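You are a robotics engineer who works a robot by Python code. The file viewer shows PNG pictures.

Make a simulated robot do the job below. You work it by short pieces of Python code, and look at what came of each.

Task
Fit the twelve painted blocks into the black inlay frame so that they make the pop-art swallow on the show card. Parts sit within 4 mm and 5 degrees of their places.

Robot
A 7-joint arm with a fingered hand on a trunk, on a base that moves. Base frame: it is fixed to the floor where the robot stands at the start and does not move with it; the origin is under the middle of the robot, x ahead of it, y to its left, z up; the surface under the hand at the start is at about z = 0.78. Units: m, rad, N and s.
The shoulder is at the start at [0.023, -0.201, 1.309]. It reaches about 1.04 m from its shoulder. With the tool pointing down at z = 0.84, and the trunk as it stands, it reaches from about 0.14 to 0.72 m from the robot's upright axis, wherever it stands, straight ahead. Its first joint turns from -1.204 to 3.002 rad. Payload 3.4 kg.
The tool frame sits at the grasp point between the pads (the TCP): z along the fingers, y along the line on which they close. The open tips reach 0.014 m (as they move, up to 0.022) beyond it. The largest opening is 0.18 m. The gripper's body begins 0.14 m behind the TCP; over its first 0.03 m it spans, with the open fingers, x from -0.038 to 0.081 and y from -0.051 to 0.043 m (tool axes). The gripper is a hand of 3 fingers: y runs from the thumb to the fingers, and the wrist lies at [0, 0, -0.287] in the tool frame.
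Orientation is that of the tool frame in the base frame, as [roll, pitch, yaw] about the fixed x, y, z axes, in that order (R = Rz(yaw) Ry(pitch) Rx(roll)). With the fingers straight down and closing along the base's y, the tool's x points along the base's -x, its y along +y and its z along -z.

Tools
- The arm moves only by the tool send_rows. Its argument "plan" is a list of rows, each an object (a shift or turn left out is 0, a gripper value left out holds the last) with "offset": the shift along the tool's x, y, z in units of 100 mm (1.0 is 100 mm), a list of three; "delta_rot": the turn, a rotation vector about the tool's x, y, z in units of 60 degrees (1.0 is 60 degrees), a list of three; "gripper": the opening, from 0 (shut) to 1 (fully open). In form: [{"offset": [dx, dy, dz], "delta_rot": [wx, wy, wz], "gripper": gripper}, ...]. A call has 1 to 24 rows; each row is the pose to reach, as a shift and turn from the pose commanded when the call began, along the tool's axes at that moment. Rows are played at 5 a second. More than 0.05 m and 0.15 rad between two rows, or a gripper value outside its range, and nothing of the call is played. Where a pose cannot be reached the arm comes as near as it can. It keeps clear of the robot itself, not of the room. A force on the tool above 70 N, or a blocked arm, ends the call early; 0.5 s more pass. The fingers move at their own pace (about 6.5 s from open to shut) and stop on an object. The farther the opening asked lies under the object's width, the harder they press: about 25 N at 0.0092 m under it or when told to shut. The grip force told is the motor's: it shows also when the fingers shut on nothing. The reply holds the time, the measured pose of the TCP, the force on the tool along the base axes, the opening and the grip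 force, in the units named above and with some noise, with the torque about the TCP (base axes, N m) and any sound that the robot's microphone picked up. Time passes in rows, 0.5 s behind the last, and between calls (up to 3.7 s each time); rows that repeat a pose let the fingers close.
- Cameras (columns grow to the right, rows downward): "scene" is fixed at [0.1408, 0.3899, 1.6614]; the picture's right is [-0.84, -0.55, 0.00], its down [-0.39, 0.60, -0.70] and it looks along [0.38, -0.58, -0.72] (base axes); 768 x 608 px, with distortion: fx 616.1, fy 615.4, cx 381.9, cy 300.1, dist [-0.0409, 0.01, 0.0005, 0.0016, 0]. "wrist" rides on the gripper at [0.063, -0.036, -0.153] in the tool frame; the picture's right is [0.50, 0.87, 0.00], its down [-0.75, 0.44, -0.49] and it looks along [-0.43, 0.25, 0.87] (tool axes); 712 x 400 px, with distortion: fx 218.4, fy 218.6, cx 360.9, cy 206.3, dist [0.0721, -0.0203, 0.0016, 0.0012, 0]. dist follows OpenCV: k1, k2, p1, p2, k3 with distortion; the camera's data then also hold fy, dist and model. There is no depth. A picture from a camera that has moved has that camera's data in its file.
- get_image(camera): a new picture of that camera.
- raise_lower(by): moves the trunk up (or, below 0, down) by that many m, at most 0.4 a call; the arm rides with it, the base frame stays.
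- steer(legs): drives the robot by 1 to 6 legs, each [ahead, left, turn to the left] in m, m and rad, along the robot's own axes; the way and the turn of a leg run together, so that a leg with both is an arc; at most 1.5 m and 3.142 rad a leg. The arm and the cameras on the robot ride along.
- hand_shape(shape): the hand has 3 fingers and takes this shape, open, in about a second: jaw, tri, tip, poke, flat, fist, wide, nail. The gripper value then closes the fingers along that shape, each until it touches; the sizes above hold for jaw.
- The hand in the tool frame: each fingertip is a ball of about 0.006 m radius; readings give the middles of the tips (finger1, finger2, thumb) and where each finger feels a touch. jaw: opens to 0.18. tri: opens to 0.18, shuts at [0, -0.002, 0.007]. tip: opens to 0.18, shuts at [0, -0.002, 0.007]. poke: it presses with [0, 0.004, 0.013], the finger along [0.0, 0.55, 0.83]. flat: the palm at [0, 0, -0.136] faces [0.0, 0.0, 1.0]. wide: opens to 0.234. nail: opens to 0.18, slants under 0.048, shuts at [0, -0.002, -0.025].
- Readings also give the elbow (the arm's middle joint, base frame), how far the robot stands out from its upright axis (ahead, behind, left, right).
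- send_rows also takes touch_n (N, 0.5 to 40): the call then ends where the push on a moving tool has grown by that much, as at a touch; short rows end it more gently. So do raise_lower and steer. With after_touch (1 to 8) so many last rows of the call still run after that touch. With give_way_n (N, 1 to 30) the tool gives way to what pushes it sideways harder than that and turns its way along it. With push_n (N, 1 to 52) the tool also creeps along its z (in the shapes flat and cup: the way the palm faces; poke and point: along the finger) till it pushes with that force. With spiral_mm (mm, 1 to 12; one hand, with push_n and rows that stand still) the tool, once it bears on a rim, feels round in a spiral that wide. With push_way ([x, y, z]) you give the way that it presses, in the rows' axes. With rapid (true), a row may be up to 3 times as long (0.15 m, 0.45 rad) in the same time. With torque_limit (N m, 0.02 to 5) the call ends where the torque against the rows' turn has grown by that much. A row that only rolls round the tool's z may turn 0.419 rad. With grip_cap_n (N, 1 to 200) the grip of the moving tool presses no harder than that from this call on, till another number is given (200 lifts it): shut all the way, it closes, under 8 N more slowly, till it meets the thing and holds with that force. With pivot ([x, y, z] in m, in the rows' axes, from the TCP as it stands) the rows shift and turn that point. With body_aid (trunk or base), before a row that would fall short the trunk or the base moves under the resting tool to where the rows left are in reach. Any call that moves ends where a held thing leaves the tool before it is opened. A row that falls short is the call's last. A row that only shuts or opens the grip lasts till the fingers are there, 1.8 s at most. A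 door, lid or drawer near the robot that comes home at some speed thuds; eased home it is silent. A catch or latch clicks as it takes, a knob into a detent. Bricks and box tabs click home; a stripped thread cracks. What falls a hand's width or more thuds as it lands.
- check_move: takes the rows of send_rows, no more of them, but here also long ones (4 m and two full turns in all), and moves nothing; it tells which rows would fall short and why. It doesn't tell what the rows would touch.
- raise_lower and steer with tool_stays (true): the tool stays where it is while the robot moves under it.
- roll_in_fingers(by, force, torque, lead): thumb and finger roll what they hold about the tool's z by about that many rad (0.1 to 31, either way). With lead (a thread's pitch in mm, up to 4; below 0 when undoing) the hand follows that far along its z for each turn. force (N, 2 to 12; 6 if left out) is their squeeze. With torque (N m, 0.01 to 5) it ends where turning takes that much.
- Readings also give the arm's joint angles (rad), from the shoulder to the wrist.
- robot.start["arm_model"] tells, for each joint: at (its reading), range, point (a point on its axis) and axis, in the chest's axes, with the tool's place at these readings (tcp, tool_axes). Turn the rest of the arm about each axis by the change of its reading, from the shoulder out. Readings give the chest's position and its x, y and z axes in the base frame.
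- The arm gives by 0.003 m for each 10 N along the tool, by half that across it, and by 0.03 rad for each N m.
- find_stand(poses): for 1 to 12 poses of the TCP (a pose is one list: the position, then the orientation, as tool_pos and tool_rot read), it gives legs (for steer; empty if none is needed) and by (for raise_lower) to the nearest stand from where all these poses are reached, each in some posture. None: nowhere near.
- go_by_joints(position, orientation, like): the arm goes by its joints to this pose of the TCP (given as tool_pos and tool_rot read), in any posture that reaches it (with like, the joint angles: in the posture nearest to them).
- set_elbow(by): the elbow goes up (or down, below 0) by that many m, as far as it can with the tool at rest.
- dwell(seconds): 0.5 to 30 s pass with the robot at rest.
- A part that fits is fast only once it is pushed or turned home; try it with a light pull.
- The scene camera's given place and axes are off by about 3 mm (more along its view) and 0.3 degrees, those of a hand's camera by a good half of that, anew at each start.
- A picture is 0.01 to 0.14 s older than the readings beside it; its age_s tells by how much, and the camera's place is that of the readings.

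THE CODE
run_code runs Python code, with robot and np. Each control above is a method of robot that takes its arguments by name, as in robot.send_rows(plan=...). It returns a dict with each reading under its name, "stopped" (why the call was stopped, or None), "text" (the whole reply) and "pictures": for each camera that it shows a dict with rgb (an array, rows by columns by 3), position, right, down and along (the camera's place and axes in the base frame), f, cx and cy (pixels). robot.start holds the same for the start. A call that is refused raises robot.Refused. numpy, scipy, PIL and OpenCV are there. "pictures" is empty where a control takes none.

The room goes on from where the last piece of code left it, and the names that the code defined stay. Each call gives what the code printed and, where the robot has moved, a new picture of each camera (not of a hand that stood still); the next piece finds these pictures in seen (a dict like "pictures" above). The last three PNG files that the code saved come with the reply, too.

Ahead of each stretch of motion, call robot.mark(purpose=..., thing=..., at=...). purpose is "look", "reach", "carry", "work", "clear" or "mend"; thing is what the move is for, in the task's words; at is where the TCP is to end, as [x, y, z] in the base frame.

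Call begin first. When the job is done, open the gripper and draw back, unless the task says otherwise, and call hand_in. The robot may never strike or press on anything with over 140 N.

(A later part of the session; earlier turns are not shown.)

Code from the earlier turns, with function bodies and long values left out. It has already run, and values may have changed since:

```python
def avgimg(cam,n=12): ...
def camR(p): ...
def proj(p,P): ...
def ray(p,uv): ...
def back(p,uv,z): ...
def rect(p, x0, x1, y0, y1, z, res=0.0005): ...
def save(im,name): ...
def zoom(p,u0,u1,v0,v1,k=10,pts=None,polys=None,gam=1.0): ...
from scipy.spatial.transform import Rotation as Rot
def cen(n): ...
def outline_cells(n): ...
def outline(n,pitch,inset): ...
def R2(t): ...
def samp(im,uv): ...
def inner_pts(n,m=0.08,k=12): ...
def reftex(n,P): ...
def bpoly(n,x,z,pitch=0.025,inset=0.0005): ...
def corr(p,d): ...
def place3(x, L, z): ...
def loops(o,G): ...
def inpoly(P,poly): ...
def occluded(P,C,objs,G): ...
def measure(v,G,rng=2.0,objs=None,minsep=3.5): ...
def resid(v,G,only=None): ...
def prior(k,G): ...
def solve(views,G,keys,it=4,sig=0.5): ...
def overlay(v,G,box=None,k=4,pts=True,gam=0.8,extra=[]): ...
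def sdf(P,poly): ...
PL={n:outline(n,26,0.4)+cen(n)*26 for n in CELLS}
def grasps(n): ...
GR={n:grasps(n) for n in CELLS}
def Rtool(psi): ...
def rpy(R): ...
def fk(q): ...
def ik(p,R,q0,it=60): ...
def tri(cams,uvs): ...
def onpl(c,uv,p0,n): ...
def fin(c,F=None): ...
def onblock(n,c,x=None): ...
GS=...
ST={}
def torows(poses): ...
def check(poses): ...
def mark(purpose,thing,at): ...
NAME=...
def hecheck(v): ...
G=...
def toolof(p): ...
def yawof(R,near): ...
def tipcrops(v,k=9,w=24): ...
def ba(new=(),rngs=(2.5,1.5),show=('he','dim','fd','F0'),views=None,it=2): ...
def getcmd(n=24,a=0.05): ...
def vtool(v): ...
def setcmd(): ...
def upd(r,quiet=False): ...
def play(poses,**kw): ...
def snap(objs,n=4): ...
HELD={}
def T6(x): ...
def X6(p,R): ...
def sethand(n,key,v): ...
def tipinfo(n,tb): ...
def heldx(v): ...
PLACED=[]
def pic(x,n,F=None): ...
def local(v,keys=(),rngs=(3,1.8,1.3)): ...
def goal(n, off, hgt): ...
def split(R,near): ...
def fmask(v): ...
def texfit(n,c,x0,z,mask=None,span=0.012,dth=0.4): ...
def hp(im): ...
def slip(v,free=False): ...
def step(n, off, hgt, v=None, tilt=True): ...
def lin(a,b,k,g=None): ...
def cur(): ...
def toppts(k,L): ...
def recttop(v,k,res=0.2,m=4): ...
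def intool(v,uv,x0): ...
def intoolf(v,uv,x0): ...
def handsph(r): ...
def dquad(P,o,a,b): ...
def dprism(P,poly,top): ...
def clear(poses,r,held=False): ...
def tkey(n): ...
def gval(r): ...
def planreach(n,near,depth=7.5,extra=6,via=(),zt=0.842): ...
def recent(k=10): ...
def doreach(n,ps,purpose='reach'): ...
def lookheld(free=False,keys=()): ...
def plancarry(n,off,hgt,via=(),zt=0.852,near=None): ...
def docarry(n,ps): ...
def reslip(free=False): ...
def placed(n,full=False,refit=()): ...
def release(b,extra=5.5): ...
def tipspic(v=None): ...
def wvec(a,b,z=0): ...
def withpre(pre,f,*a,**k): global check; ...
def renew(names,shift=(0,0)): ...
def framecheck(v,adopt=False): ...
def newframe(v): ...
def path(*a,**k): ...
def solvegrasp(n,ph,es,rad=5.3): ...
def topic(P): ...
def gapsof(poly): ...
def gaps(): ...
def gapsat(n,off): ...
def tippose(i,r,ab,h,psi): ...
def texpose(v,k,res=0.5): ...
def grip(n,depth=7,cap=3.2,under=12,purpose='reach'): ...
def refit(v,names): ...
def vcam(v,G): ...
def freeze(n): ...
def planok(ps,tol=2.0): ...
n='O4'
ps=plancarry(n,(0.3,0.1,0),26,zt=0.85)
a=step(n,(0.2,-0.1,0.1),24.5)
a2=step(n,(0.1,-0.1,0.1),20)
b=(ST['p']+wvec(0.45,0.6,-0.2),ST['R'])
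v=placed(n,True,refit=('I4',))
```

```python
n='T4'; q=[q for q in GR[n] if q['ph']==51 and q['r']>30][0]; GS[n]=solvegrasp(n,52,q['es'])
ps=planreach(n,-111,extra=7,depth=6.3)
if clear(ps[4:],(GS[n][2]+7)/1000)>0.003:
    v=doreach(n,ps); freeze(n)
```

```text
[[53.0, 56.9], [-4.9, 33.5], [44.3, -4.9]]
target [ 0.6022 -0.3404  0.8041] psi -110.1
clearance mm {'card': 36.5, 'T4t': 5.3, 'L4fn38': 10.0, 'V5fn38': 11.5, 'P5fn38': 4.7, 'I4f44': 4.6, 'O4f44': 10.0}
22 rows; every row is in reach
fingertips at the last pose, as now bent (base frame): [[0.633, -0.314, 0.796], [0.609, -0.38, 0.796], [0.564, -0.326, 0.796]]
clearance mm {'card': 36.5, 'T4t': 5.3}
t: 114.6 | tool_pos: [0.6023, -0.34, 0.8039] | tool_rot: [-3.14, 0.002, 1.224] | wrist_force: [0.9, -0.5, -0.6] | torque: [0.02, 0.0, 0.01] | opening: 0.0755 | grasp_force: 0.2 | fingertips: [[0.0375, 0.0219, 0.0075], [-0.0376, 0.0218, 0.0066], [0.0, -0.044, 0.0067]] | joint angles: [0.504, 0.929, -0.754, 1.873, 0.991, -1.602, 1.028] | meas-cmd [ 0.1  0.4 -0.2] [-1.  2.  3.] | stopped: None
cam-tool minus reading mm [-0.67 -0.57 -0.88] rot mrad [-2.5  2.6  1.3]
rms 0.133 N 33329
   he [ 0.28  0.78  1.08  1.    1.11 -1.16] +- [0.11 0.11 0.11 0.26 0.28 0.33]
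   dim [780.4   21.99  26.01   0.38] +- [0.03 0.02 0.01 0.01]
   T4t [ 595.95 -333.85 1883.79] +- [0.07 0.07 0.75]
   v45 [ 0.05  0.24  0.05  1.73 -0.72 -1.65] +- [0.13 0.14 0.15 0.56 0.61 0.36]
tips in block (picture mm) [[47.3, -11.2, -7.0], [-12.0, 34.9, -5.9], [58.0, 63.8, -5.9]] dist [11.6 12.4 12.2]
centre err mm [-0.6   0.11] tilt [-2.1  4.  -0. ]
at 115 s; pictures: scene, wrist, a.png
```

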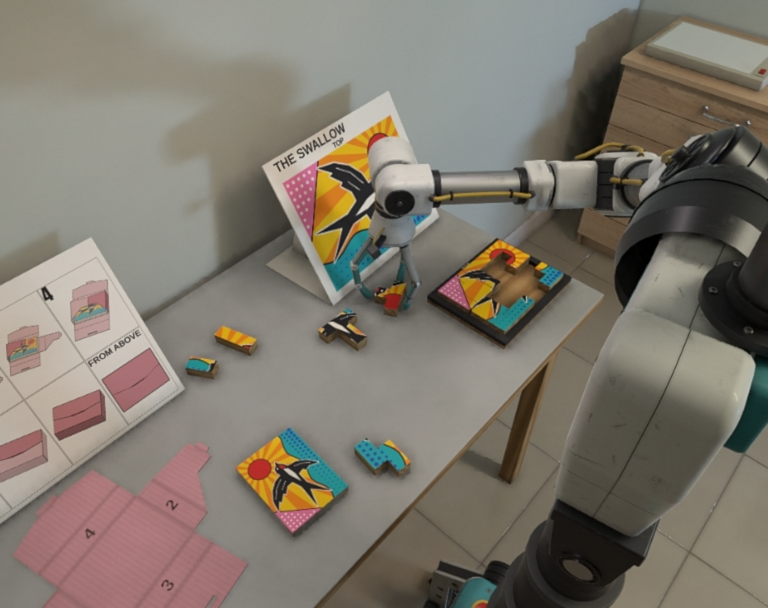

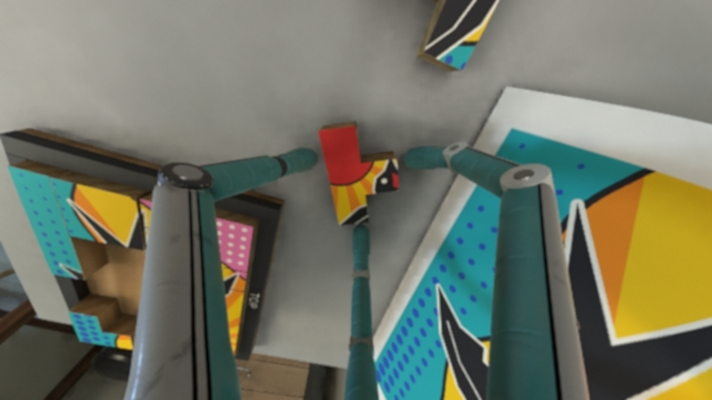

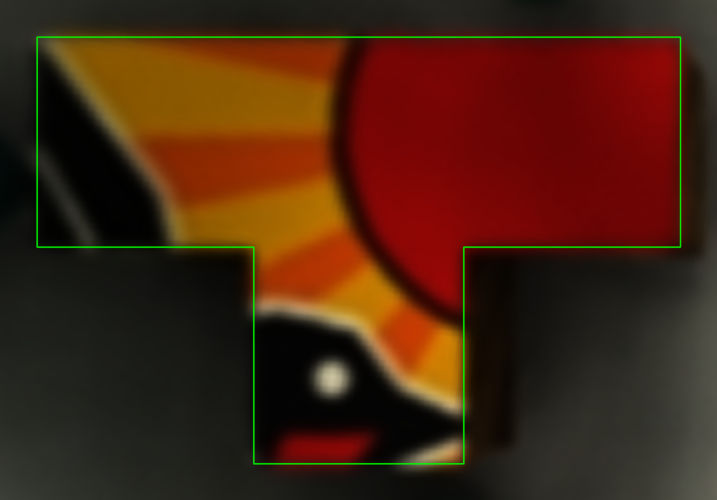

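```python
grip(n,depth=6.5)
print(gapsat(n,(0.5,0.5,0)))
if ST['grasp_force']>2 and all(isinstance(t,(list,tuple)) for t in ST['touch']):
    ps=plancarry(n,(0.5,0.5,0),25.5,zt=0.85,near=42)
    v=docarry(n,ps); framecheck(v); gaps()
    for o in PLACED: t=texpose(v,o); print(' ',o,pic(G[o],o[:2]).round(2),len(v['M'].get(o,[])),t and (pic(t[0],o[:2]).round(2),round(t[2],1)))
```

```text
t: 116.4 | tool_pos: [0.6032, -0.3395, 0.8028] | tool_rot: [-3.14, 0.002, 1.224] | wrist_force: [-0.4, 0.1, -0.6] | torque: [0.0, 0.02, 0.0] | opening: 0.0569 | grasp_force: 3.1 | fingertips: [[0.0299, 0.0176, 0.0073], [-0.0304, 0.0162, 0.007], [-0.0005, -0.0344, 0.0081]] | touch: [[0.0286, 0.014, 0.0064], [-0.0258, 0.0139, 0.007], [0.0034, -0.0314, 0.0066]] | joint angles: [0.506, 0.927, -0.754, 1.871, 0.99, -1.602, 1.026] | meas-cmd [ 0.4  1.1 -1.1] [-1.  2.  3.] | stopped: None
cam-tool minus reading mm [-0.33 -1.18 -0.18] rot mrad [ 0.2  2.9 -1.5]
local rms 0.138 N 615 [-0.36  0.06  0.08 -1.08 -0.38  1.02] +- [0.05 0.05 0.11 0.47 0.62 0.23]
moved by grip mm/mrad [ -0.37   1.25 -21.8 ] +- [0.05 0.07 2.78] res 1.6
  6dof [ 0.01  0.01 -1.93 -0.01 -4.92  3.14] +- [ 0.13  0.33  7.36  0.88 18.74 18.1 ] res 1.6
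tips in block (picture mm) [[42.8, -3.8, -7.2], [-4.7, 33.3, -6.6], [49.4, 56.1, -7.7]] dist [4.2 5.1 4.5]
{'+aU5': 0.93, '+bU5': 0.73, '+bV5': 1.11, '-aV5': 0.97, '-bU5': 0.76}
to [ 0.4528 -0.5091  0.8373] 44.6
clearance mm {'held-U5fm20': 4.8, 'held-V5fn38': 4.8}
24 rows; every row is in reach
fingertips at the last pose, as now bent (base frame): [[0.419, -0.517, 0.829], [0.463, -0.476, 0.829], [0.478, -0.534, 0.829]]
t: 121.8 | tool_pos: [0.4536, -0.5082, 0.8365] | tool_rot: [3.139, 0.003, -2.366] | wrist_force: [0.3, 0.4, -0.6] | torque: [0.02, -0.02, 0.0] | opening: 0.0571 | grasp_force: 3.5 | fingertips: [[0.0318, 0.0186, 0.0065], [-0.0287, 0.019, 0.007], [-0.0005, -0.0344, 0.0081]] | touch: [[0.0283, 0.0137, 0.0064], [-0.025, 0.0154, 0.0067], [0.0035, -0.0311, 0.0069]] | joint angles: [0.274, 1.648, -0.86, 2.094, 1.311, -1.023, -1.792] | meas-cmd [ 0.8  0.9 -0.8] [ 4.  5. -2.] | stopped: None
cam-tool minus reading mm [-0.96  0.22 -1.61] rot mrad [-1.6 -0.8  0.4]
local rms 0.167 N 840 [ 0.3  -0.83  0.71  1.26 -0.09 -0.06] +- [0.05 0.03 0.06 0.45 0.68 0.29]
slip mm/mrad [-0.02 -0.21 -0.11  2.47 -1.18  8.43] res 3.3 free [-0.07 -0.21 -0.22  3.52  0.06  7.96]
held off place (a,b mm, deg) [0.19 0.39 0.36] bottom over floor 24.8 tilt [2.1 1.7] vis-cmd [ 0.16  0.27 -1.71]
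frame moved [0.03 0.9  0.28] +- [0.38 0.45 1.21] 0.1201846969559544 {'L4fn38': [1.01, 0.85, -0.09], 'U5fm20': [0.63, 0.49, -0.01], 'V5fn38': [-0.23, 0.75, -0.04], 'L3f27': [0.67, -0.97, -0.02], 'P5fn38': [0.64, 0.71, 0.1], 'I4f44': [-0.28, -0.5, 0.26], 'O4f44': [0.14, -0.79, 0.02]}
 held then [0.11 0.38 0.35]
gaps now {'+aU5': 1.07, '+bU5': 0.64, '+bV5': 1.18, '-aV5': 0.5, '-bU5': 0.69}
  L4fn38 [-0.71  0.77 -0.04] 27 (array([-0.8 ,  0.94,  0.1 ]), 5.3)
  U5fm20 [ 0.74  0.45 -0.11] 124 (array([ 0.74,  0.46, -0.07]), 2.9)
  V5fn38 [ 0.29  0.92 -0.08] 43 (array([0.29, 0.78, 0.02]), 3.3)
  L3f27 [ 0.86 -0.91  0.05] 144 (array([ 0.72, -0.9 ,  0.01]), 2.3)
  P5fn38 [-0.28  0.84 -0.04] 15 (array([-0.36,  0.72, -0.24]), 3.0)
  I4f44 [-0.34 -0.48  0.28] 60 (array([-0.43, -0.7 ,  0.32]), 3.7)
  O4f44 [-0.18 -0.92  0.45] 53 (array([-0.3 , -1.05,  0.43]), 5.1)
at 122 s; pictures: scene, wrist, b.png
```

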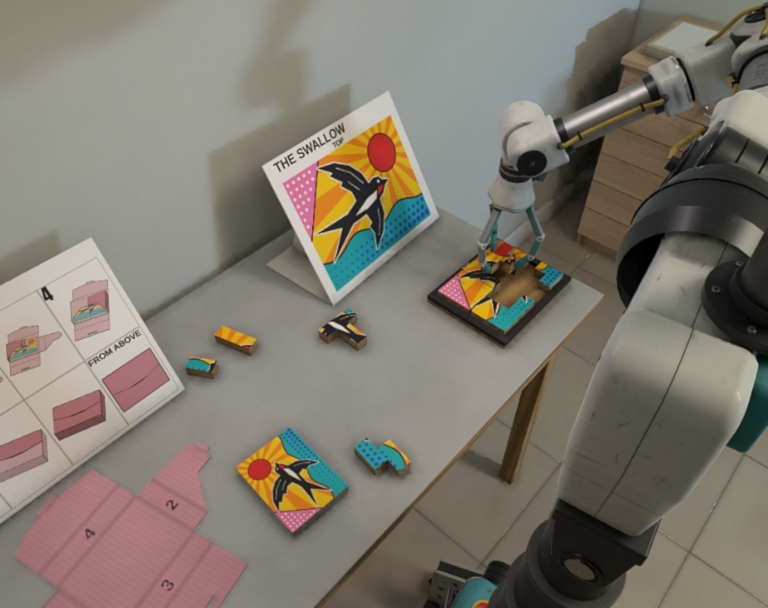

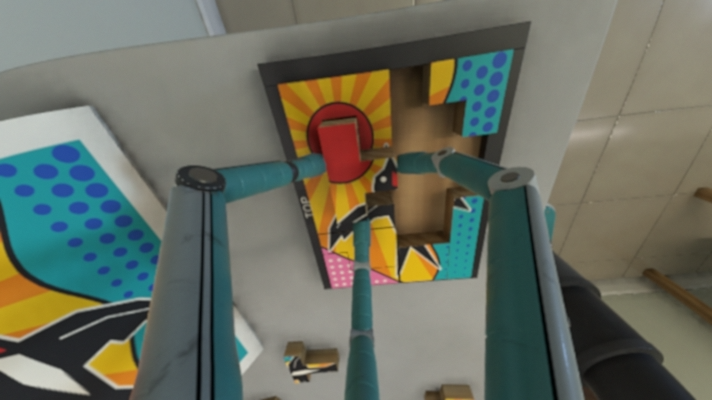

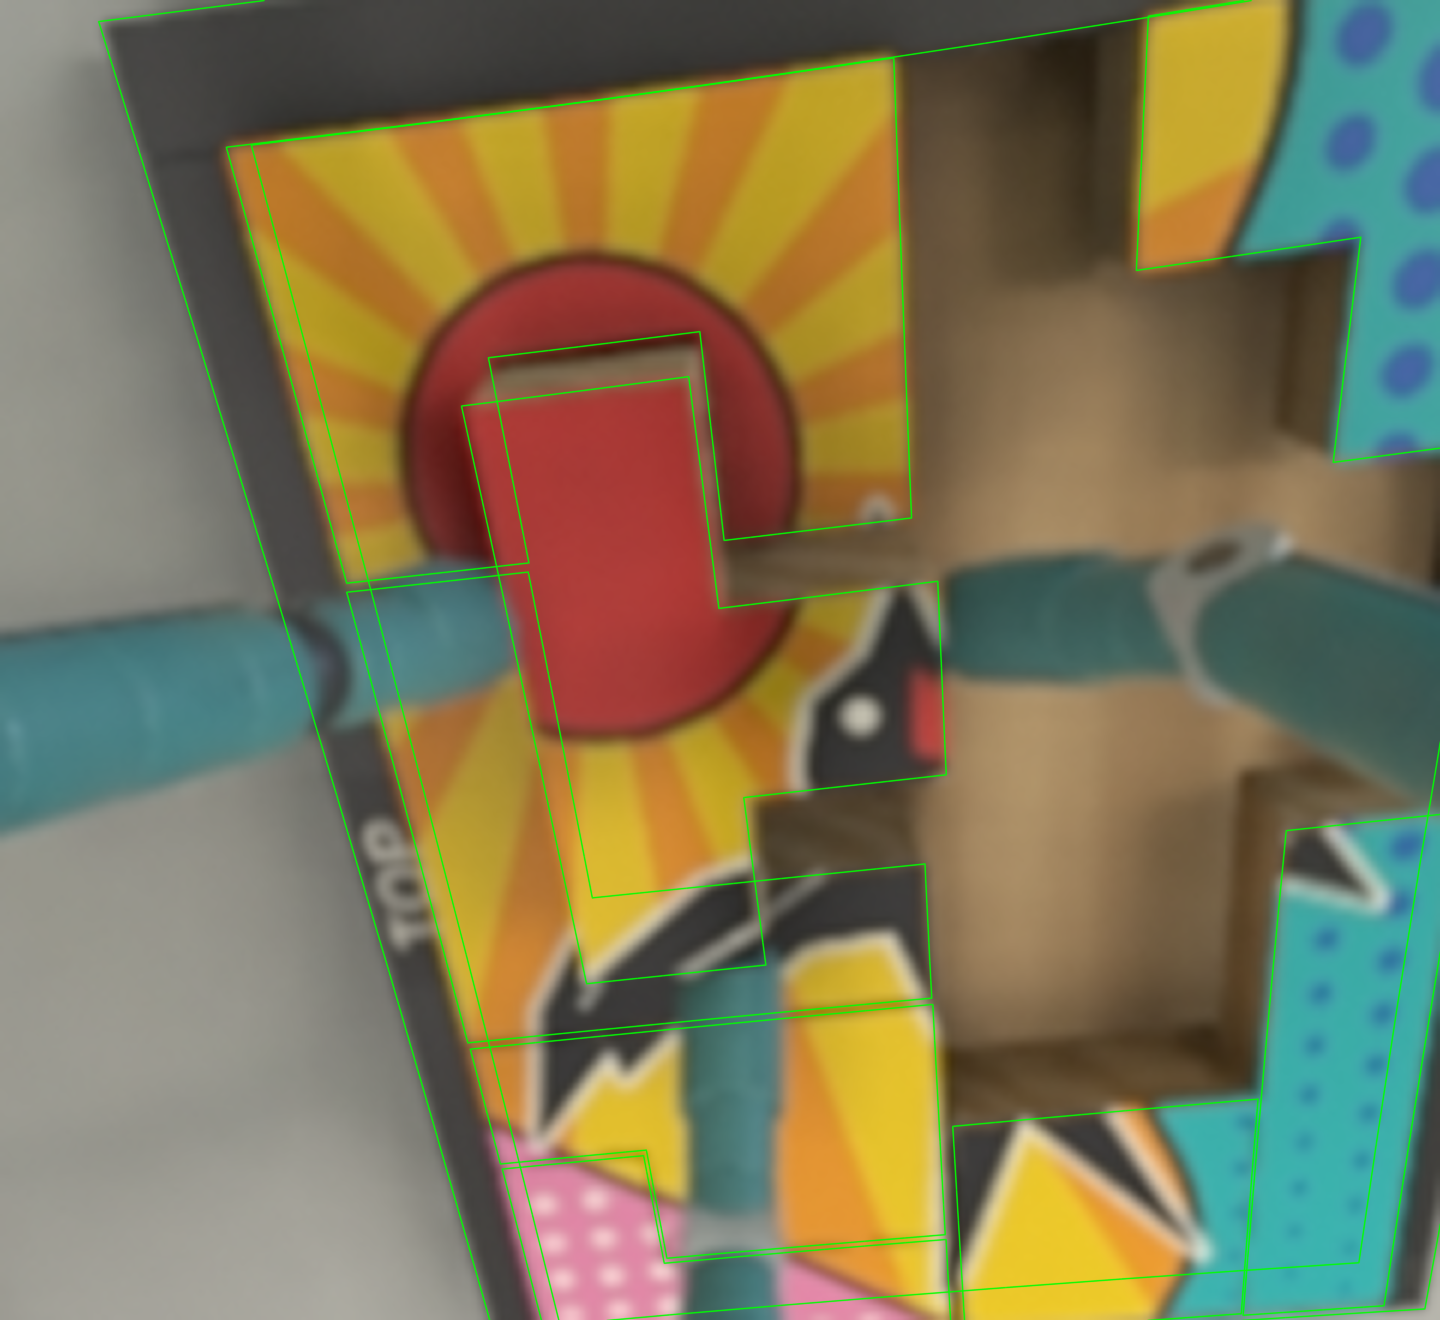

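```python
def insert(n,off,tip=29.9,rot=False):
    tp=tipspic(); x=G[HELD['k']]; h0=(x[3]-G['dim'][1]-G['dim'][0]-G['fd'][4])*1000; h1=h0-(tp[:,2].min()-tip); now=pic(x,n)
    if rot: a=step(n,off,min(h0,24.2)); b=step(n,off,h1)
    else: d=np.array(off[:2])-now[:2]; a=(ST['p']+wvec(*d,min(0,24.2-h0)),ST['R']); b=(ST['p']+wvec(*d,h1-h0),ST['R'])
    p_,R_=HELD['p'].copy(),HELD['R'].copy()
    mark('carry',NAME[n],b[0]); r=play(lin(cur(),a,1)+lin(a,b,3),touch_n=2.0); v=lookheld(); gaps(); print(tipspic().round(1))
    return (not r['stopped']) and np.abs(HELD['p']-p_).max()<0.0005 and np.abs(Rot.from_matrix(HELD['R']@R_.T).as_rotvec()).max()<0.015
def letgo(n,d=(0,0,0),extra=6,**k):
    b=(ST['p']+wvec(*d),ST['R']); mark('clear',NAME[n],b[0]); play(release(b,extra)[(0 if any(d) else 1):]); return placed(n,True,**k)
if insert(n,(0.45,0.4,0)): v=letgo(n)
```

```text
t: 123.7 | tool_pos: [0.4519, -0.5098, 0.8271] | tool_rot: [3.139, 0.002, -2.366] | wrist_force: [0.5, -0.3, -0.7] | torque: [-0.03, -0.02, -0.01] | opening: 0.0571 | grasp_force: 2.6 | fingertips: [[0.0318, 0.0186, 0.0065], [-0.0287, 0.019, 0.007], [-0.0005, -0.0344, 0.0081]] | touch: [[0.0285, 0.0133, 0.0069], [-0.0249, 0.0155, 0.0071], [0.0028, -0.0312, 0.0072]] | joint angles: [0.267, 1.632, -0.867, 2.084, 1.293, -1.016, -1.787] | meas-cmd [-0.9 -0.5 -1. ] [ 3.  6. -2.] | stopped: None
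cam-tool minus reading mm [ 1.84  1.23 -1.34] rot mrad [ 1.1 -3.   0.6]
local rms 0.164 N 828 [-0.83 -0.04  1.1  -1.22  1.12 -1.44] +- [0.04 0.03 0.05 0.45 0.66 0.28]
slip mm/mrad [-0.02 -0.21 -0.09  1.46 -2.37  9.04] res 3.4 free [-0.05 -0.21 -0.17  2.2  -1.72  8.78]
held off place (a,b mm, deg) [0.01 0.32 0.33] bottom over floor 16.1 tilt [0.6 2.7] vis-cmd [ 0.16  0.72 -1.23]
gaps now {'+aU5': 1.23, '+bU5': 0.74, '+bV5': 1.27, '-aV5': 0.36, '-bU5': 0.6}
[[43.7 -5.2 32. ]
 [-5.  30.7 31.7]
 [49.5 56.6 30.4]]
t: 124.9 | tool_pos: [0.4519, -0.5099, 0.8274] | tool_rot: [3.139, 0.002, -2.366] | wrist_force: [0.2, -0.7, 0.4] | mean force: [0.29, 0.23, -0.09] | torque: [0.0, 0.01, -0.02] | opening: 0.0694 | grasp_force: 0.2 | fingertips: [[0.0363, 0.0202, 0.0065], [-0.0361, 0.0209, 0.0072], [-0.0003, -0.0401, 0.0072]] | joint angles: [0.267, 1.632, -0.867, 2.084, 1.293, -1.016, -1.787] | meas-cmd [-0.9 -0.6 -0.7] [ 3.  6. -2.] | stopped: None
cam-tool minus reading mm [ 1.8   1.28 -1.36] rot mrad [ 0.8 -3.3  0.6]
local rms 0.173 N 861 [-0.8  -0.02  1.19 -1.4   1.09 -1.46] +- [0.04 0.03 0.06 0.46 0.66 0.28]
L4fn38 kept  [-0.71  0.77 -0.04] 28 | paint (array([-0.74,  0.93,  0.05]), array([0.14, 0.16, 0.27]), 5.2)
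U5fm20 kept  [ 0.74  0.45 -0.11] 105 | paint (array([ 0.77,  0.46, -0.07]), array([0.1 , 0.08, 0.23]), 2.9)
V5fn38 kept  [ 0.29  0.92 -0.08] 52 | paint (array([-0.15,  0.6 , -0.37]), array([0.19, 0.15, 0.29]), 2.7)
L3f27 kept  [ 0.86 -0.91  0.05] 140 | paint (array([ 0.74, -0.89,  0.01]), array([0.08, 0.11, 0.32]), 2.4)
P5fn38 kept  [-0.28  0.84 -0.04] 16 | paint (array([-0.31,  0.75, -0.14]), array([0.2 , 0.31, 0.58]), 2.7)
I4f44 kept  [-0.34 -0.48  0.28] 62 | paint (array([-0.41, -0.71,  0.35]), array([0.21, 0.15, 0.32]), 3.3)
O4f44 kept  [-0.18 -0.92  0.45] 56 | paint (array([-0.28, -1.05,  0.51]), array([0.06, 0.14, 0.3 ]), 4.7)
T4f49 edges [ 0.88 -0.54  0.19] 25 | paint (array([ 0.94, -0.31,  0.49]), array([0.08, 0.07, 0.16]), 3.2)
rms 0.134 N 36473
   he [ 0.27  0.82  1.07  0.95  1.18 -1.14] +- [0.1  0.11 0.1  0.25 0.27 0.32]
   dim [780.4   21.99  26.01   0.38] +- [0.03 0.02 0.01 0.01]
   fd [104.57  78.59  13.79  18.78   7.92] +- [0.03 0.03 0.02 0.05 0.04]
   F20 [  429.04  -475.24 -1724.84] +- [0.04 0.04 0.3 ]
   v49 [-0.81 -0.06  1.19 -1.45  1.09 -1.34] +- [0.1  0.1  0.11 0.51 0.68 0.37]
{'L4fn38': [-0.73, 0.78, -0.05], 'U5fm20': [0.72, 0.46, -0.07], 'V5fn38': [0.26, 0.88, -0.06], 'L3f27': [0.8, -0.94, 0.03], 'P5fn38': [-0.31, 0.82, -0.05], 'I4f44': [-0.36, -0.53, 0.29], 'O4f44': [-0.17, -0.91, 0.45], 'T4f49': [0.87, -0.39, 0.4]}
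seat check 6dof [ 0.1   0.08  0.84 -0.47 10.72  3.59] +- [ 0.11  0.39  8.11  1.06 17.53 26.14]
at 125 s; pictures: scene, wrist, b.png
```

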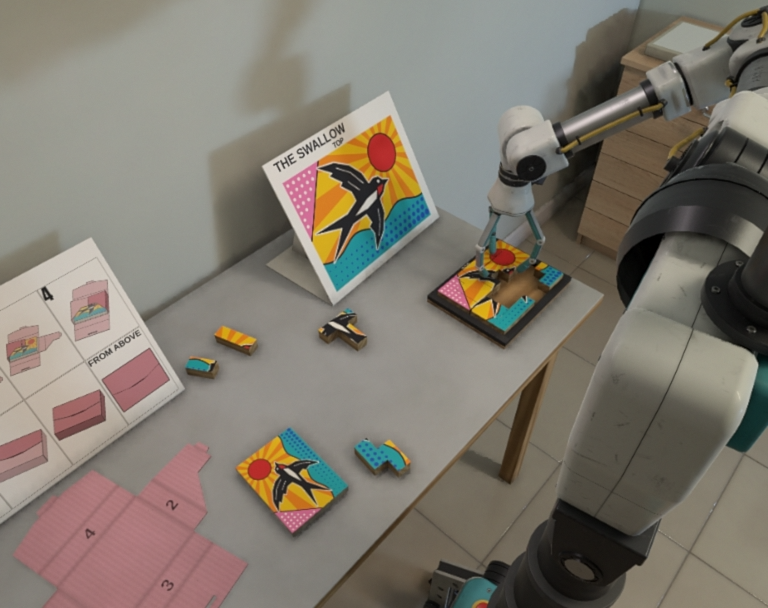

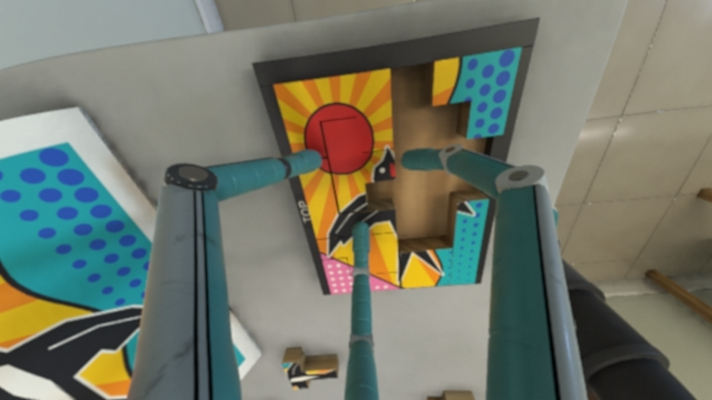

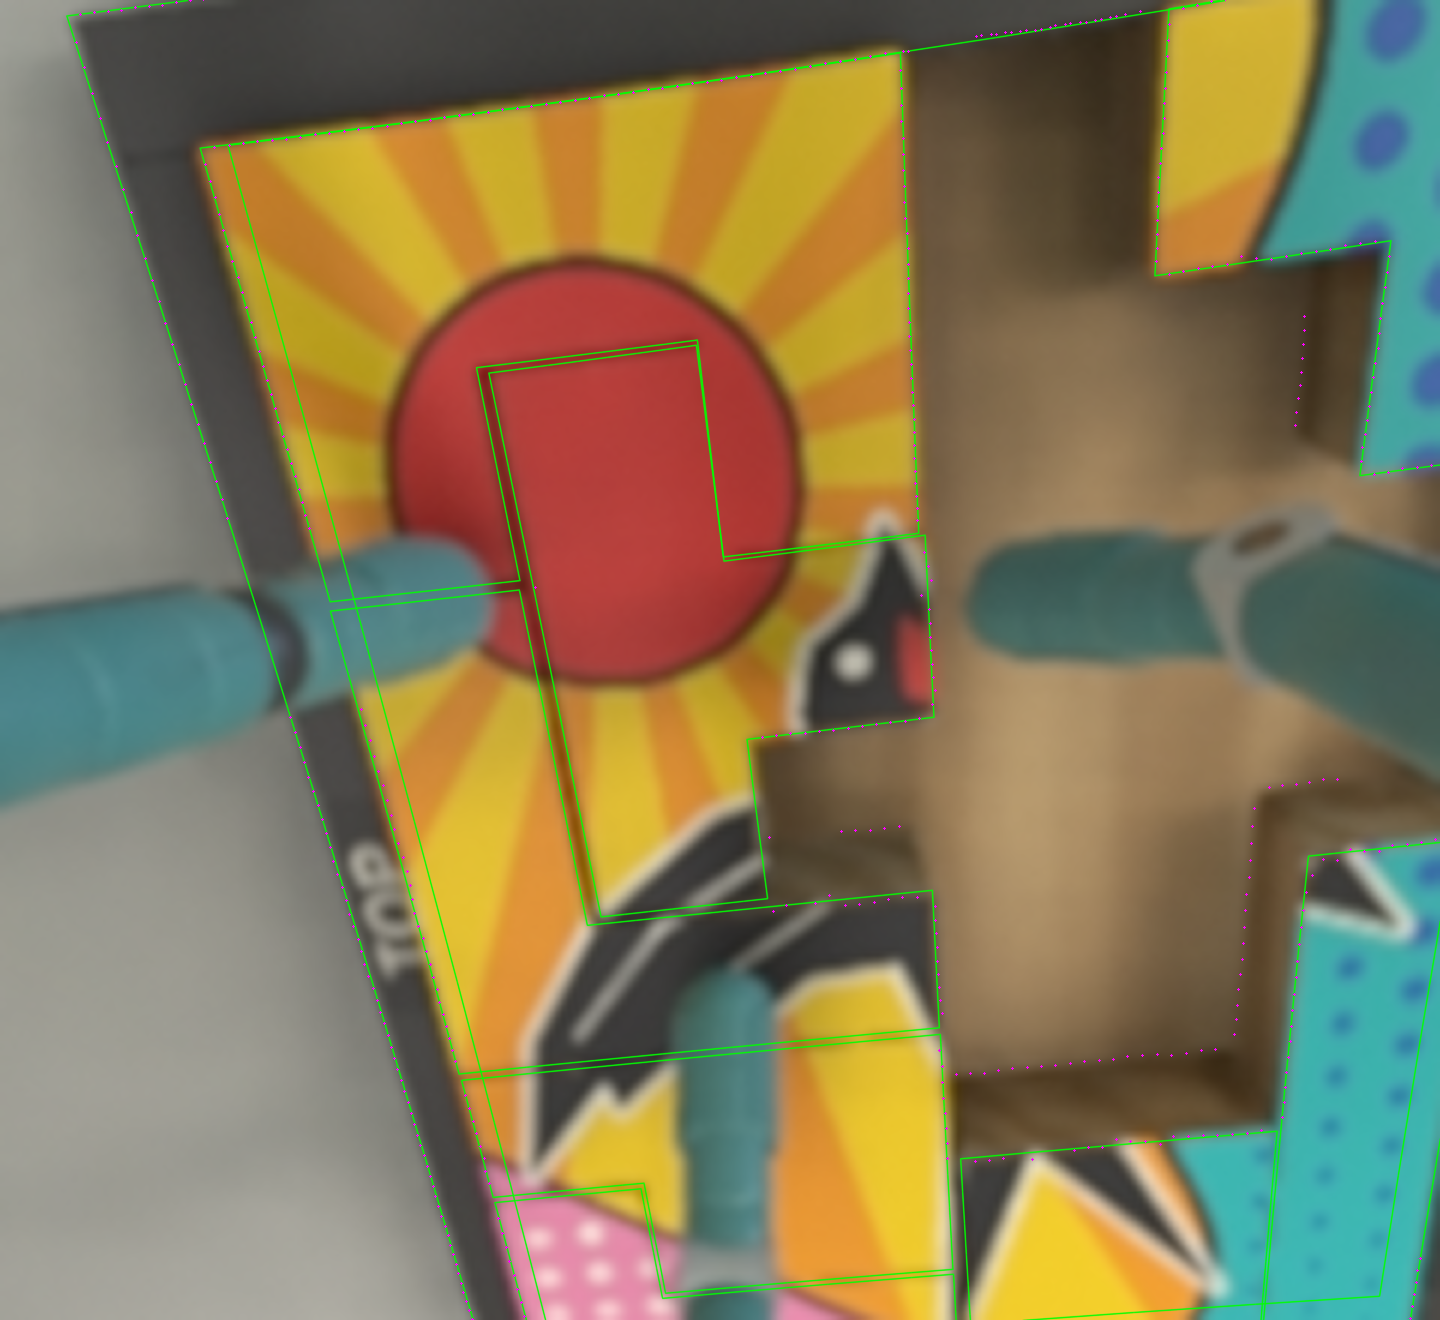

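```python
n='S4'; q=[q for q in GR[n] if q['ph']==63][0]
for ph in(63,66,69,72):
    g_=solvegrasp(n,ph,q['es']); D=np.array([[np.cos(a),np.sin(a)] for a in np.radians([ph,ph+120,ph+240])]); print(ph,g_,sdf(g_[1]+(g_[2]+7)*D,PL[n])[0].round(1))
GS[n]=solvegrasp(n,66,q['es'])
ps=planreach(n,-40,extra=7,depth=6.3,via=[(0.49,-0.22)],zt=0.848)
```

```text
[[54.8, -21.1], [21.1, -43.0], [56.9, -61.2]]
63 (63, (np.float64(44.26572633209987), np.float64(-41.769139636988605)), np.float64(23.89751772392066)) [12.2  9.   9.5]
[[52.8, -21.1], [21.1, -44.1], [56.9, -60.1]]
66 (66, (np.float64(43.601246933517494), np.float64(-41.7691396369886)), np.float64(23.325190092155026)) [12.3  7.5  9.8]
[[50.9, -21.1], [21.1, -45.2], [56.9, -59.0]]
69 (69, (np.float64(42.967069670882445), np.float64(-41.7691396369886)), np.float64(22.839645444945017)) [12.5  6.  10.1]
[[49.1, -21.1], [21.1, -46.3], [56.9, -57.9]]
72 (72, (np.float64(42.35790528612293), np.float64(-41.7691396369886)), np.float64(22.432819535799368)) [12.6  4.5 10.5]
[[52.8, -21.1], [21.1, -44.1], [56.9, -60.1]]
target [ 0.4105 -0.0374  0.8041] psi -40.4
clearance mm {'S4t': -1.2, 'U5fm20': 7.3, 'V5fn38': 6.3, 'T4f49': 6.1}
20 rows; every row is in reach
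fingertips at the last pose, as now bent (base frame): [[0.397, 0.002, 0.797], [0.452, -0.044, 0.797], [0.384, -0.068, 0.797]]
at 125 s; pictures: scene, wrist
```

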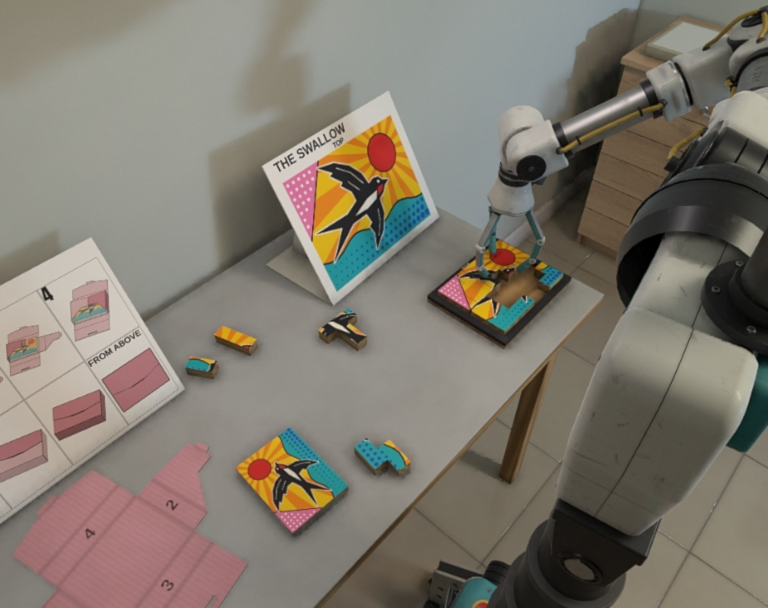

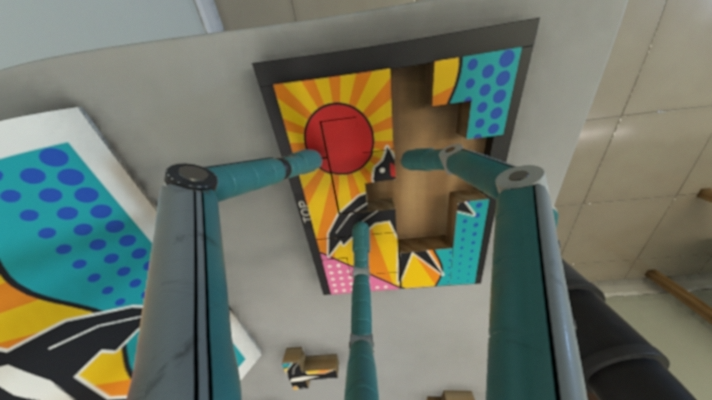

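```python
ph,c,r_=solvegrasp(n,61,q['es']); GS[n]=(ph,(c[0],c[1]+0.6),r_)
ps=planreach(n,-40,extra=7.5,depth=6.3,via=[(0.49,-0.22)],zt=0.85)
if clear(ps[4:],(GS[n][2]+7.5)/1000)>0.0018:
    v=doreach(n,ps); freeze(n)
```

```text
[[56.2, -21.1], [21.1, -42.2], [56.9, -62.0]]
target [ 0.4092 -0.0376  0.8041] psi -45.4
clearance mm {'S4t': 2.5, 'U5fm20': 7.0, 'V5fn38': 6.2, 'T4f49': 6.0}
21 rows; every row is in reach
fingertips at the last pose, as now bent (base frame): [[0.399, 0.003, 0.797], [0.449, -0.048, 0.797], [0.38, -0.066, 0.797]]
clearance mm {'S4t': 2.5}
t: 129.5 | tool_pos: [0.4097, -0.037, 0.8046] | tool_rot: [-3.14, -0.005, 2.352] | wrist_force: [-0.5, -0.5, -0.1] | torque: [0.02, 0.0, 0.0] | opening: 0.0518 | grasp_force: 0.1 | fingertips: [[0.0277, 0.0163, 0.0069], [-0.0284, 0.016, 0.008], [-0.0002, -0.0324, 0.0073]] | joint angles: [0.684, 0.628, -1.459, 2.367, 0.752, -1.754, 0.836] | meas-cmd [0.5 0.6 0.5] [2. 5. 2.] | stopped: None
cam-tool minus reading mm [-0.18 -1.31  0.64] rot mrad [-2.1 -1.   0.5]
rms 0.134 N 36917
   he [ 0.26  0.8   1.08  0.97  1.2  -1.2 ] +- [0.1  0.1  0.1  0.24 0.26 0.32]
   dim [780.4   21.99  26.01   0.38] +- [0.03 0.02 0.01 0.01]
   S4t [ 417.82  -28.81 2855.88] +- [0.14 0.13 1.19]
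   v50 [-0.38  0.32 -0.8   1.14  0.29 -0.04] +- [0.19 0.18 0.21 0.59 0.57 0.51]
tips in block (picture mm) [[61.2, -68.4, -4.8], [12.2, -41.1, -6.1], [60.2, -12.3, -5.2]] dist [ 9.6 11.3 14.1]
centre err mm [-0.14 -0.4 ] tilt [ 1.5  4.  -0. ]
at 130 s; pictures: scene, wrist, a.png
```

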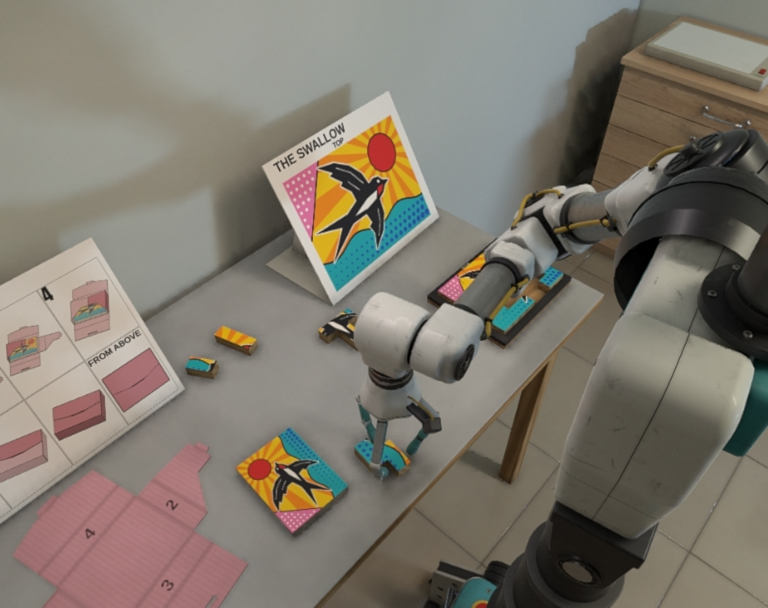

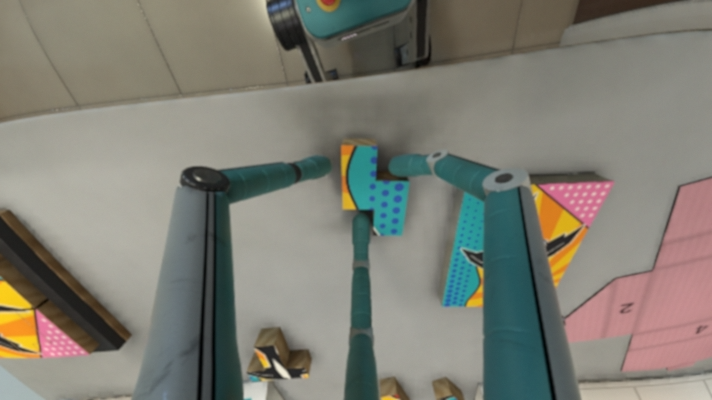

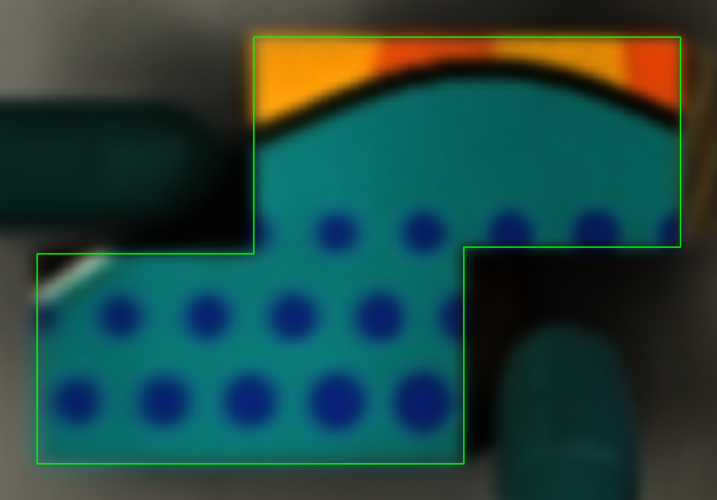

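```python
GS[n]=(ph,c,r_); grip(n,depth=6.8)
print(gapsat(n,(0.2,0.5,0)))
ps=plancarry(n,(0.25,1.2,0),25.5,zt=0.848,via=[(0.475,-0.22)],near=55)
```

```text
t: 131.3 | tool_pos: [0.4104, -0.036, 0.8032] | tool_rot: [-3.141, -0.005, 2.352] | wrist_force: [0.0, 0.0, 0.8] | torque: [0.0, -0.01, -0.04] | opening: 0.0327 | grasp_force: 2.8 | fingertips: [[0.0179, 0.0102, 0.0071], [-0.0186, 0.0097, 0.0065], [0.0003, -0.0218, 0.0055]] | touch: [[0.014, 0.0099, 0.0068], [-0.0146, 0.0088, 0.0066], [0.0025, -0.0165, 0.0054]] | joint angles: [0.681, 0.627, -1.463, 2.363, 0.747, -1.751, 0.834] | meas-cmd [0.8 0.6 0.9] [3. 4. 2.] | stopped: None
cam-tool minus reading mm [-1.54 -1.76 -0.5 ] rot mrad [-1.4 -1.5 -1.8]
local rms 0.150 N 276 [0.63 1.16 0.19 0.64 1.64 0.66] +- [0.37 0.33 0.26 0.71 0.83 0.99]
moved by grip mm/mrad [  -0.74   -0.03 -173.48] +- [0.14 0.08 4.99] res 1.9
  6dof [-0.09  0.02 -0.64  0.18  4.02  2.44] +- [ 0.47  0.15  6.38  0.91 21.43 15.22] res 1.9
tips in block (picture mm) [[56.0, -57.2, -6.5], [21.7, -44.8, -6.1], [49.8, -21.2, -5.0]] dist [4.4 4.7 5.2]
{'+aL3': 1.35, '-aI4': 1.25, '-bL3': 2.21, '-brim': 1.48}
to [ 0.3825 -0.5111  0.8375] 62.2
clearance mm {'held-L3f27': 4.9, 'held-I4f44': 4.9}
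24 rows; every row is in reach
fingertips at the last pose, as now bent (base frame): [[0.366, -0.522, 0.83], [0.383, -0.49, 0.83], [0.402, -0.521, 0.831]]
at 131 s; pictures: scene, wrist, b.png
```

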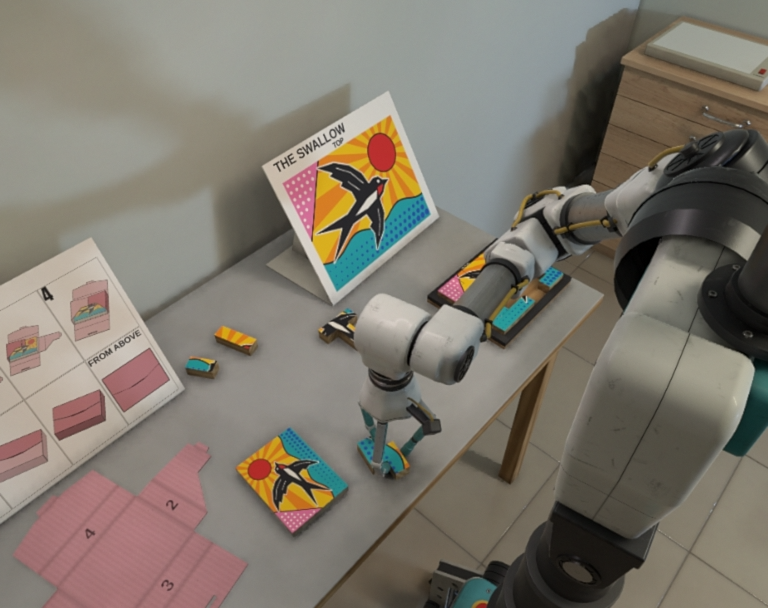

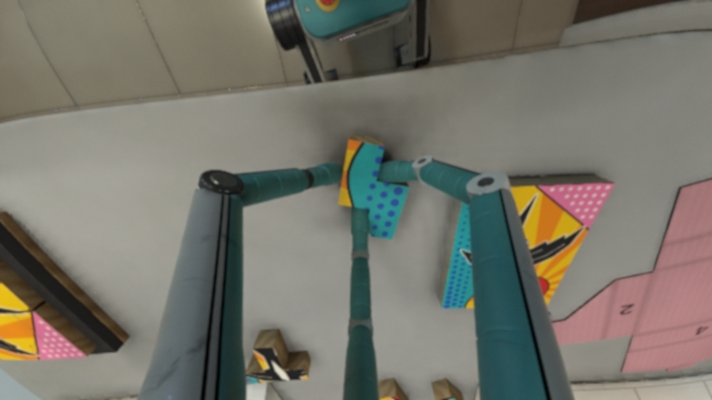

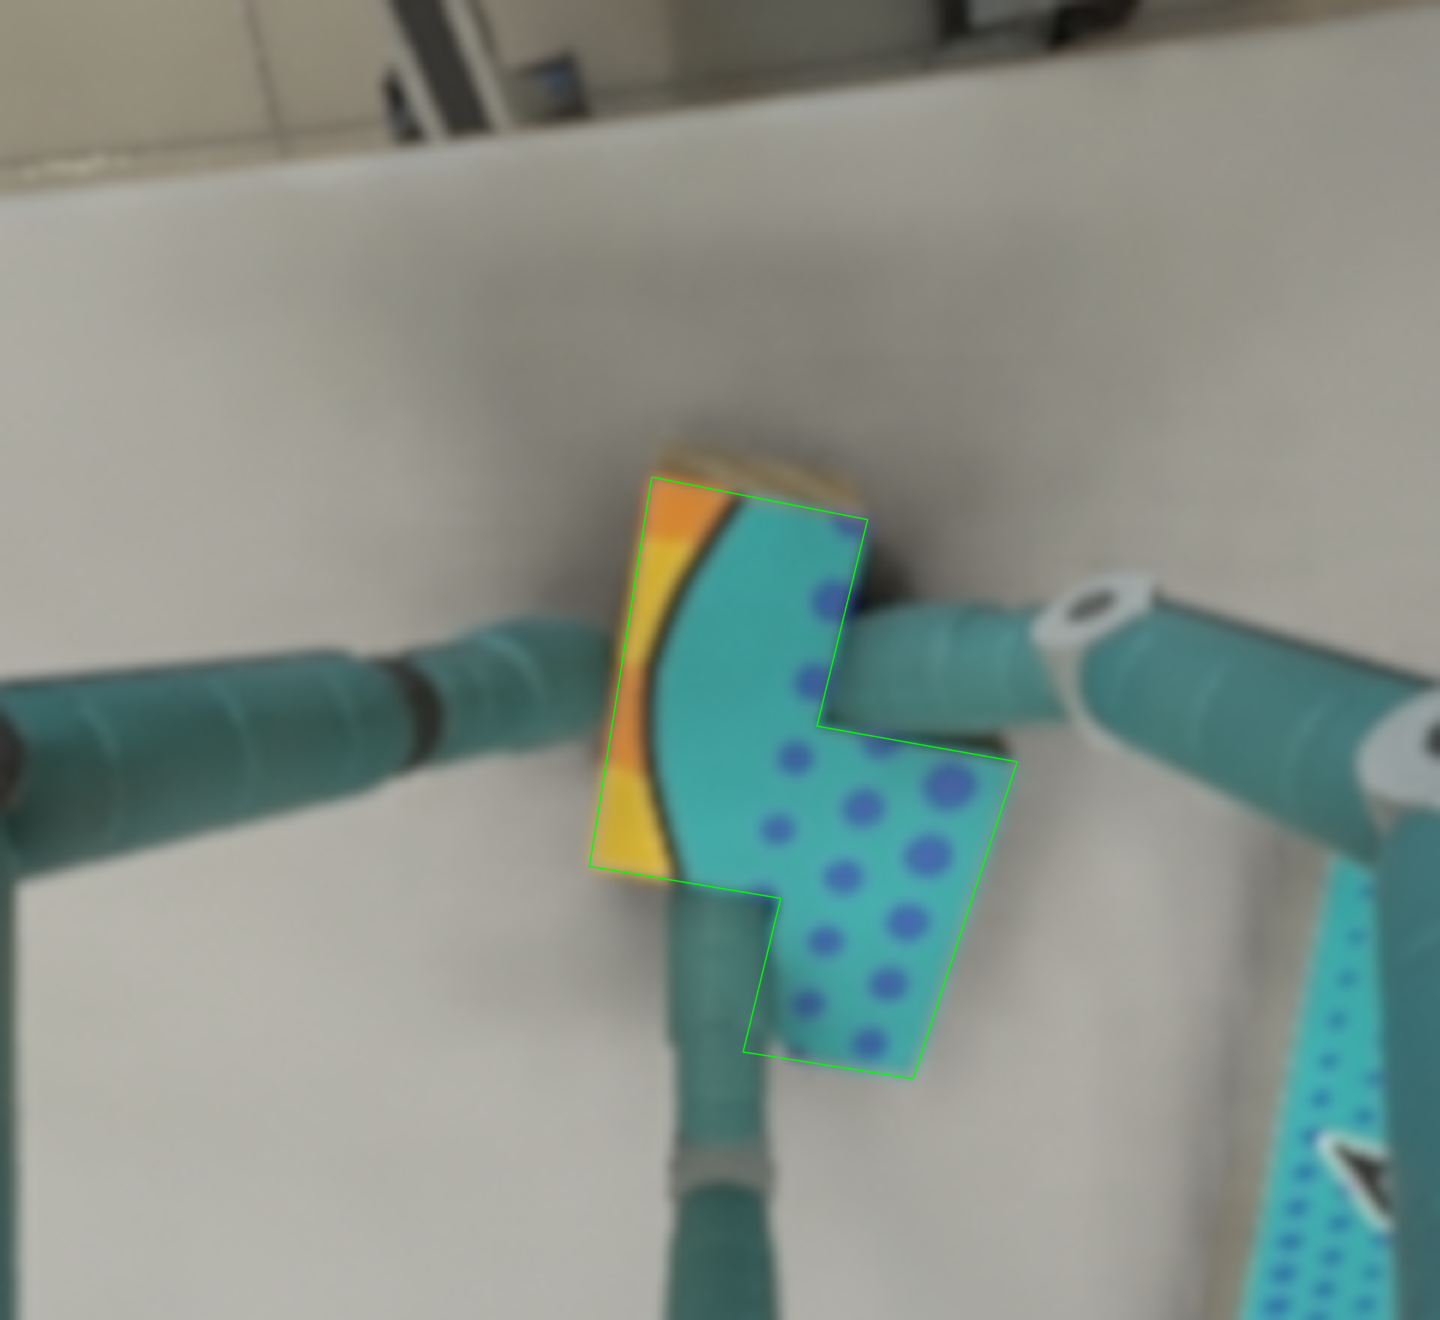

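```python
def liftcheck(n):
    mark('carry',NAME[n],goal(n,(0,0,0),14)[0])
    r=play(path([ST['p']+[0,0,0.012]],ST['psi'],vmax=0.006))
    if r['stopped']: return False
    v=lookheld(); tot=np.r_[HELD['p']-HELD['p0'],Rot.from_matrix(HELD['R']@HELD['R0'].T).as_rotvec()]
    return np.abs(tot[:2]).max()<0.0012 and abs(tot[2])<0.0005 and np.abs(tot[3:5]).max()<0.03
def report(v):
    for o in PLACED: t=texpose(v,o); print(' ',o,pic(G[o],o[:2]).round(2),len(v['M'].get(o,[])),t and (pic(t[0],o[:2]).round(2),round(t[2],1)))
if liftcheck(n):
    ps=plancarry(n,(0.25,0.8,0),25.5,zt=0.848,via=[(0.475,-0.22)],near=55); v=docarry(n,ps); gaps(); report(v)
```

```text
t: 132.3 | tool_pos: [0.4093, -0.036, 0.8138] | tool_rot: [-3.141, -0.005, 2.352] | wrist_force: [0.5, -0.2, 0.4] | torque: [0.04, 0.0, 0.03] | opening: 0.0328 | grasp_force: 3.0 | fingertips: [[0.0179, 0.0102, 0.0071], [-0.0186, 0.0097, 0.0065], [0.0003, -0.0218, 0.0055]] | touch: [[0.0149, 0.009, 0.0068], [-0.0142, 0.0081, 0.0071], [0.0022, -0.017, 0.0067]] | joint angles: [0.693, 0.625, -1.449, 2.382, 0.77, -1.773, 0.845] | meas-cmd [-0.3  0.6 -0.5] [3. 4. 2.] | stopped: None
cam-tool minus reading mm [ 1.53 -0.99 -0.28] rot mrad [-1.9 -1.7  0.2]
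local rms 0.179 N 314 [-1.16  0.52 -0.06  1.2   1.57 -0.69] +- [0.33 0.32 0.24 0.67 0.79 0.94]
slip mm/mrad [  0.02  -0.2   -0.21  15.18 -15.4   -8.15] res 1.2 free [  0.01  -0.21  -0.2   18.17 -17.    -7.46]
held off place (a,b mm, deg) [-478.62  -28.13 -107.91] bottom over floor 2.5 tilt [-6.6 20.3] vis-cmd [ 0.12  0.17 -0.79]
to [ 0.3824 -0.511   0.8375] 62.6
clearance mm {'held-L3f27': 4.9, 'held-I4f44': 4.9}
24 rows; every row is in reach
fingertips at the last pose, as now bent (base frame): [[0.365, -0.522, 0.83], [0.382, -0.489, 0.83], [0.402, -0.521, 0.83]]
t: 138.0 | tool_pos: [0.3832, -0.5104, 0.836] | tool_rot: [3.118, 0.006, -2.045] | wrist_force: [-1.1, -0.1, -0.5] | torque: [-0.04, 0.01, 0.01] | opening: 0.0328 | grasp_force: 3.4 | fingertips: [[0.0179, 0.0102, 0.0071], [-0.0186, 0.0097, 0.0065], [-0.0002, -0.0226, 0.0068]] | touch: [[0.0138, 0.009, 0.0071], [-0.0151, 0.0094, 0.0069], [0.0021, -0.0174, 0.0071]] | joint angles: [0.745, 1.78, -1.431, 2.218, 1.271, -0.946, -2.124] | meas-cmd [ 0.8  0.6 -1.5] [3. 5. 3.] | stopped: None
cam-tool minus reading mm [ 0.86 -0.44 -0.46] rot mrad [ 1.1 -4.  -1.3]
local rms 0.127 N 445 [-1.3   0.03  0.52 -0.44  1.34  0.64] +- [0.06 0.05 0.08 0.63 0.79 0.44]
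slip mm/mrad [-0.18  0.13 -0.3   4.07 -9.34 -5.08] res 1.9 free [-0.33  0.11 -0.59  1.54 -9.06 -3.91]
held off place (a,b mm, deg) [-0.2   1.48  0.33] bottom over floor 25.2 tilt [11.5 11.9] vis-cmd [ 0.4   0.21 -1.43]
gaps now {'+aL3': 1.82, '-aI4': 0.76, '-bL3': 2.99, '-brim': 1.94}
  L4fn38 [-0.72  0.79 -0.05] 14 (array([-0.93,  1.04, -0.05]), 6.9)
  U5fm20 [ 0.72  0.46 -0.07] 59 (array([ 0.63,  0.54, -0.04]), 2.7)
  V5fn38 [ 0.26  0.88 -0.06] 25 (array([-0.4 ,  0.63, -0.27]), 3.9)
  L3f27 [ 0.8  -0.94  0.03] 37 (array([ 0.6 , -0.92, -0.03]), 2.9)
  P5fn38 [-0.31  0.82 -0.04] 0 (array([-0.4 ,  0.82, -0.22]), 1.7)
  I4f44 [-0.36 -0.53  0.29] 14 None
  O4f44 [-0.17 -0.92  0.44] 45 (array([-0.47, -0.93,  0.53]), 5.8)
  T4f49 [ 0.87 -0.38  0.4 ] 3 (array([ 0.73, -0.16,  0.25]), 2.1)
at 138 s; pictures: scene, wrist, b.png
```

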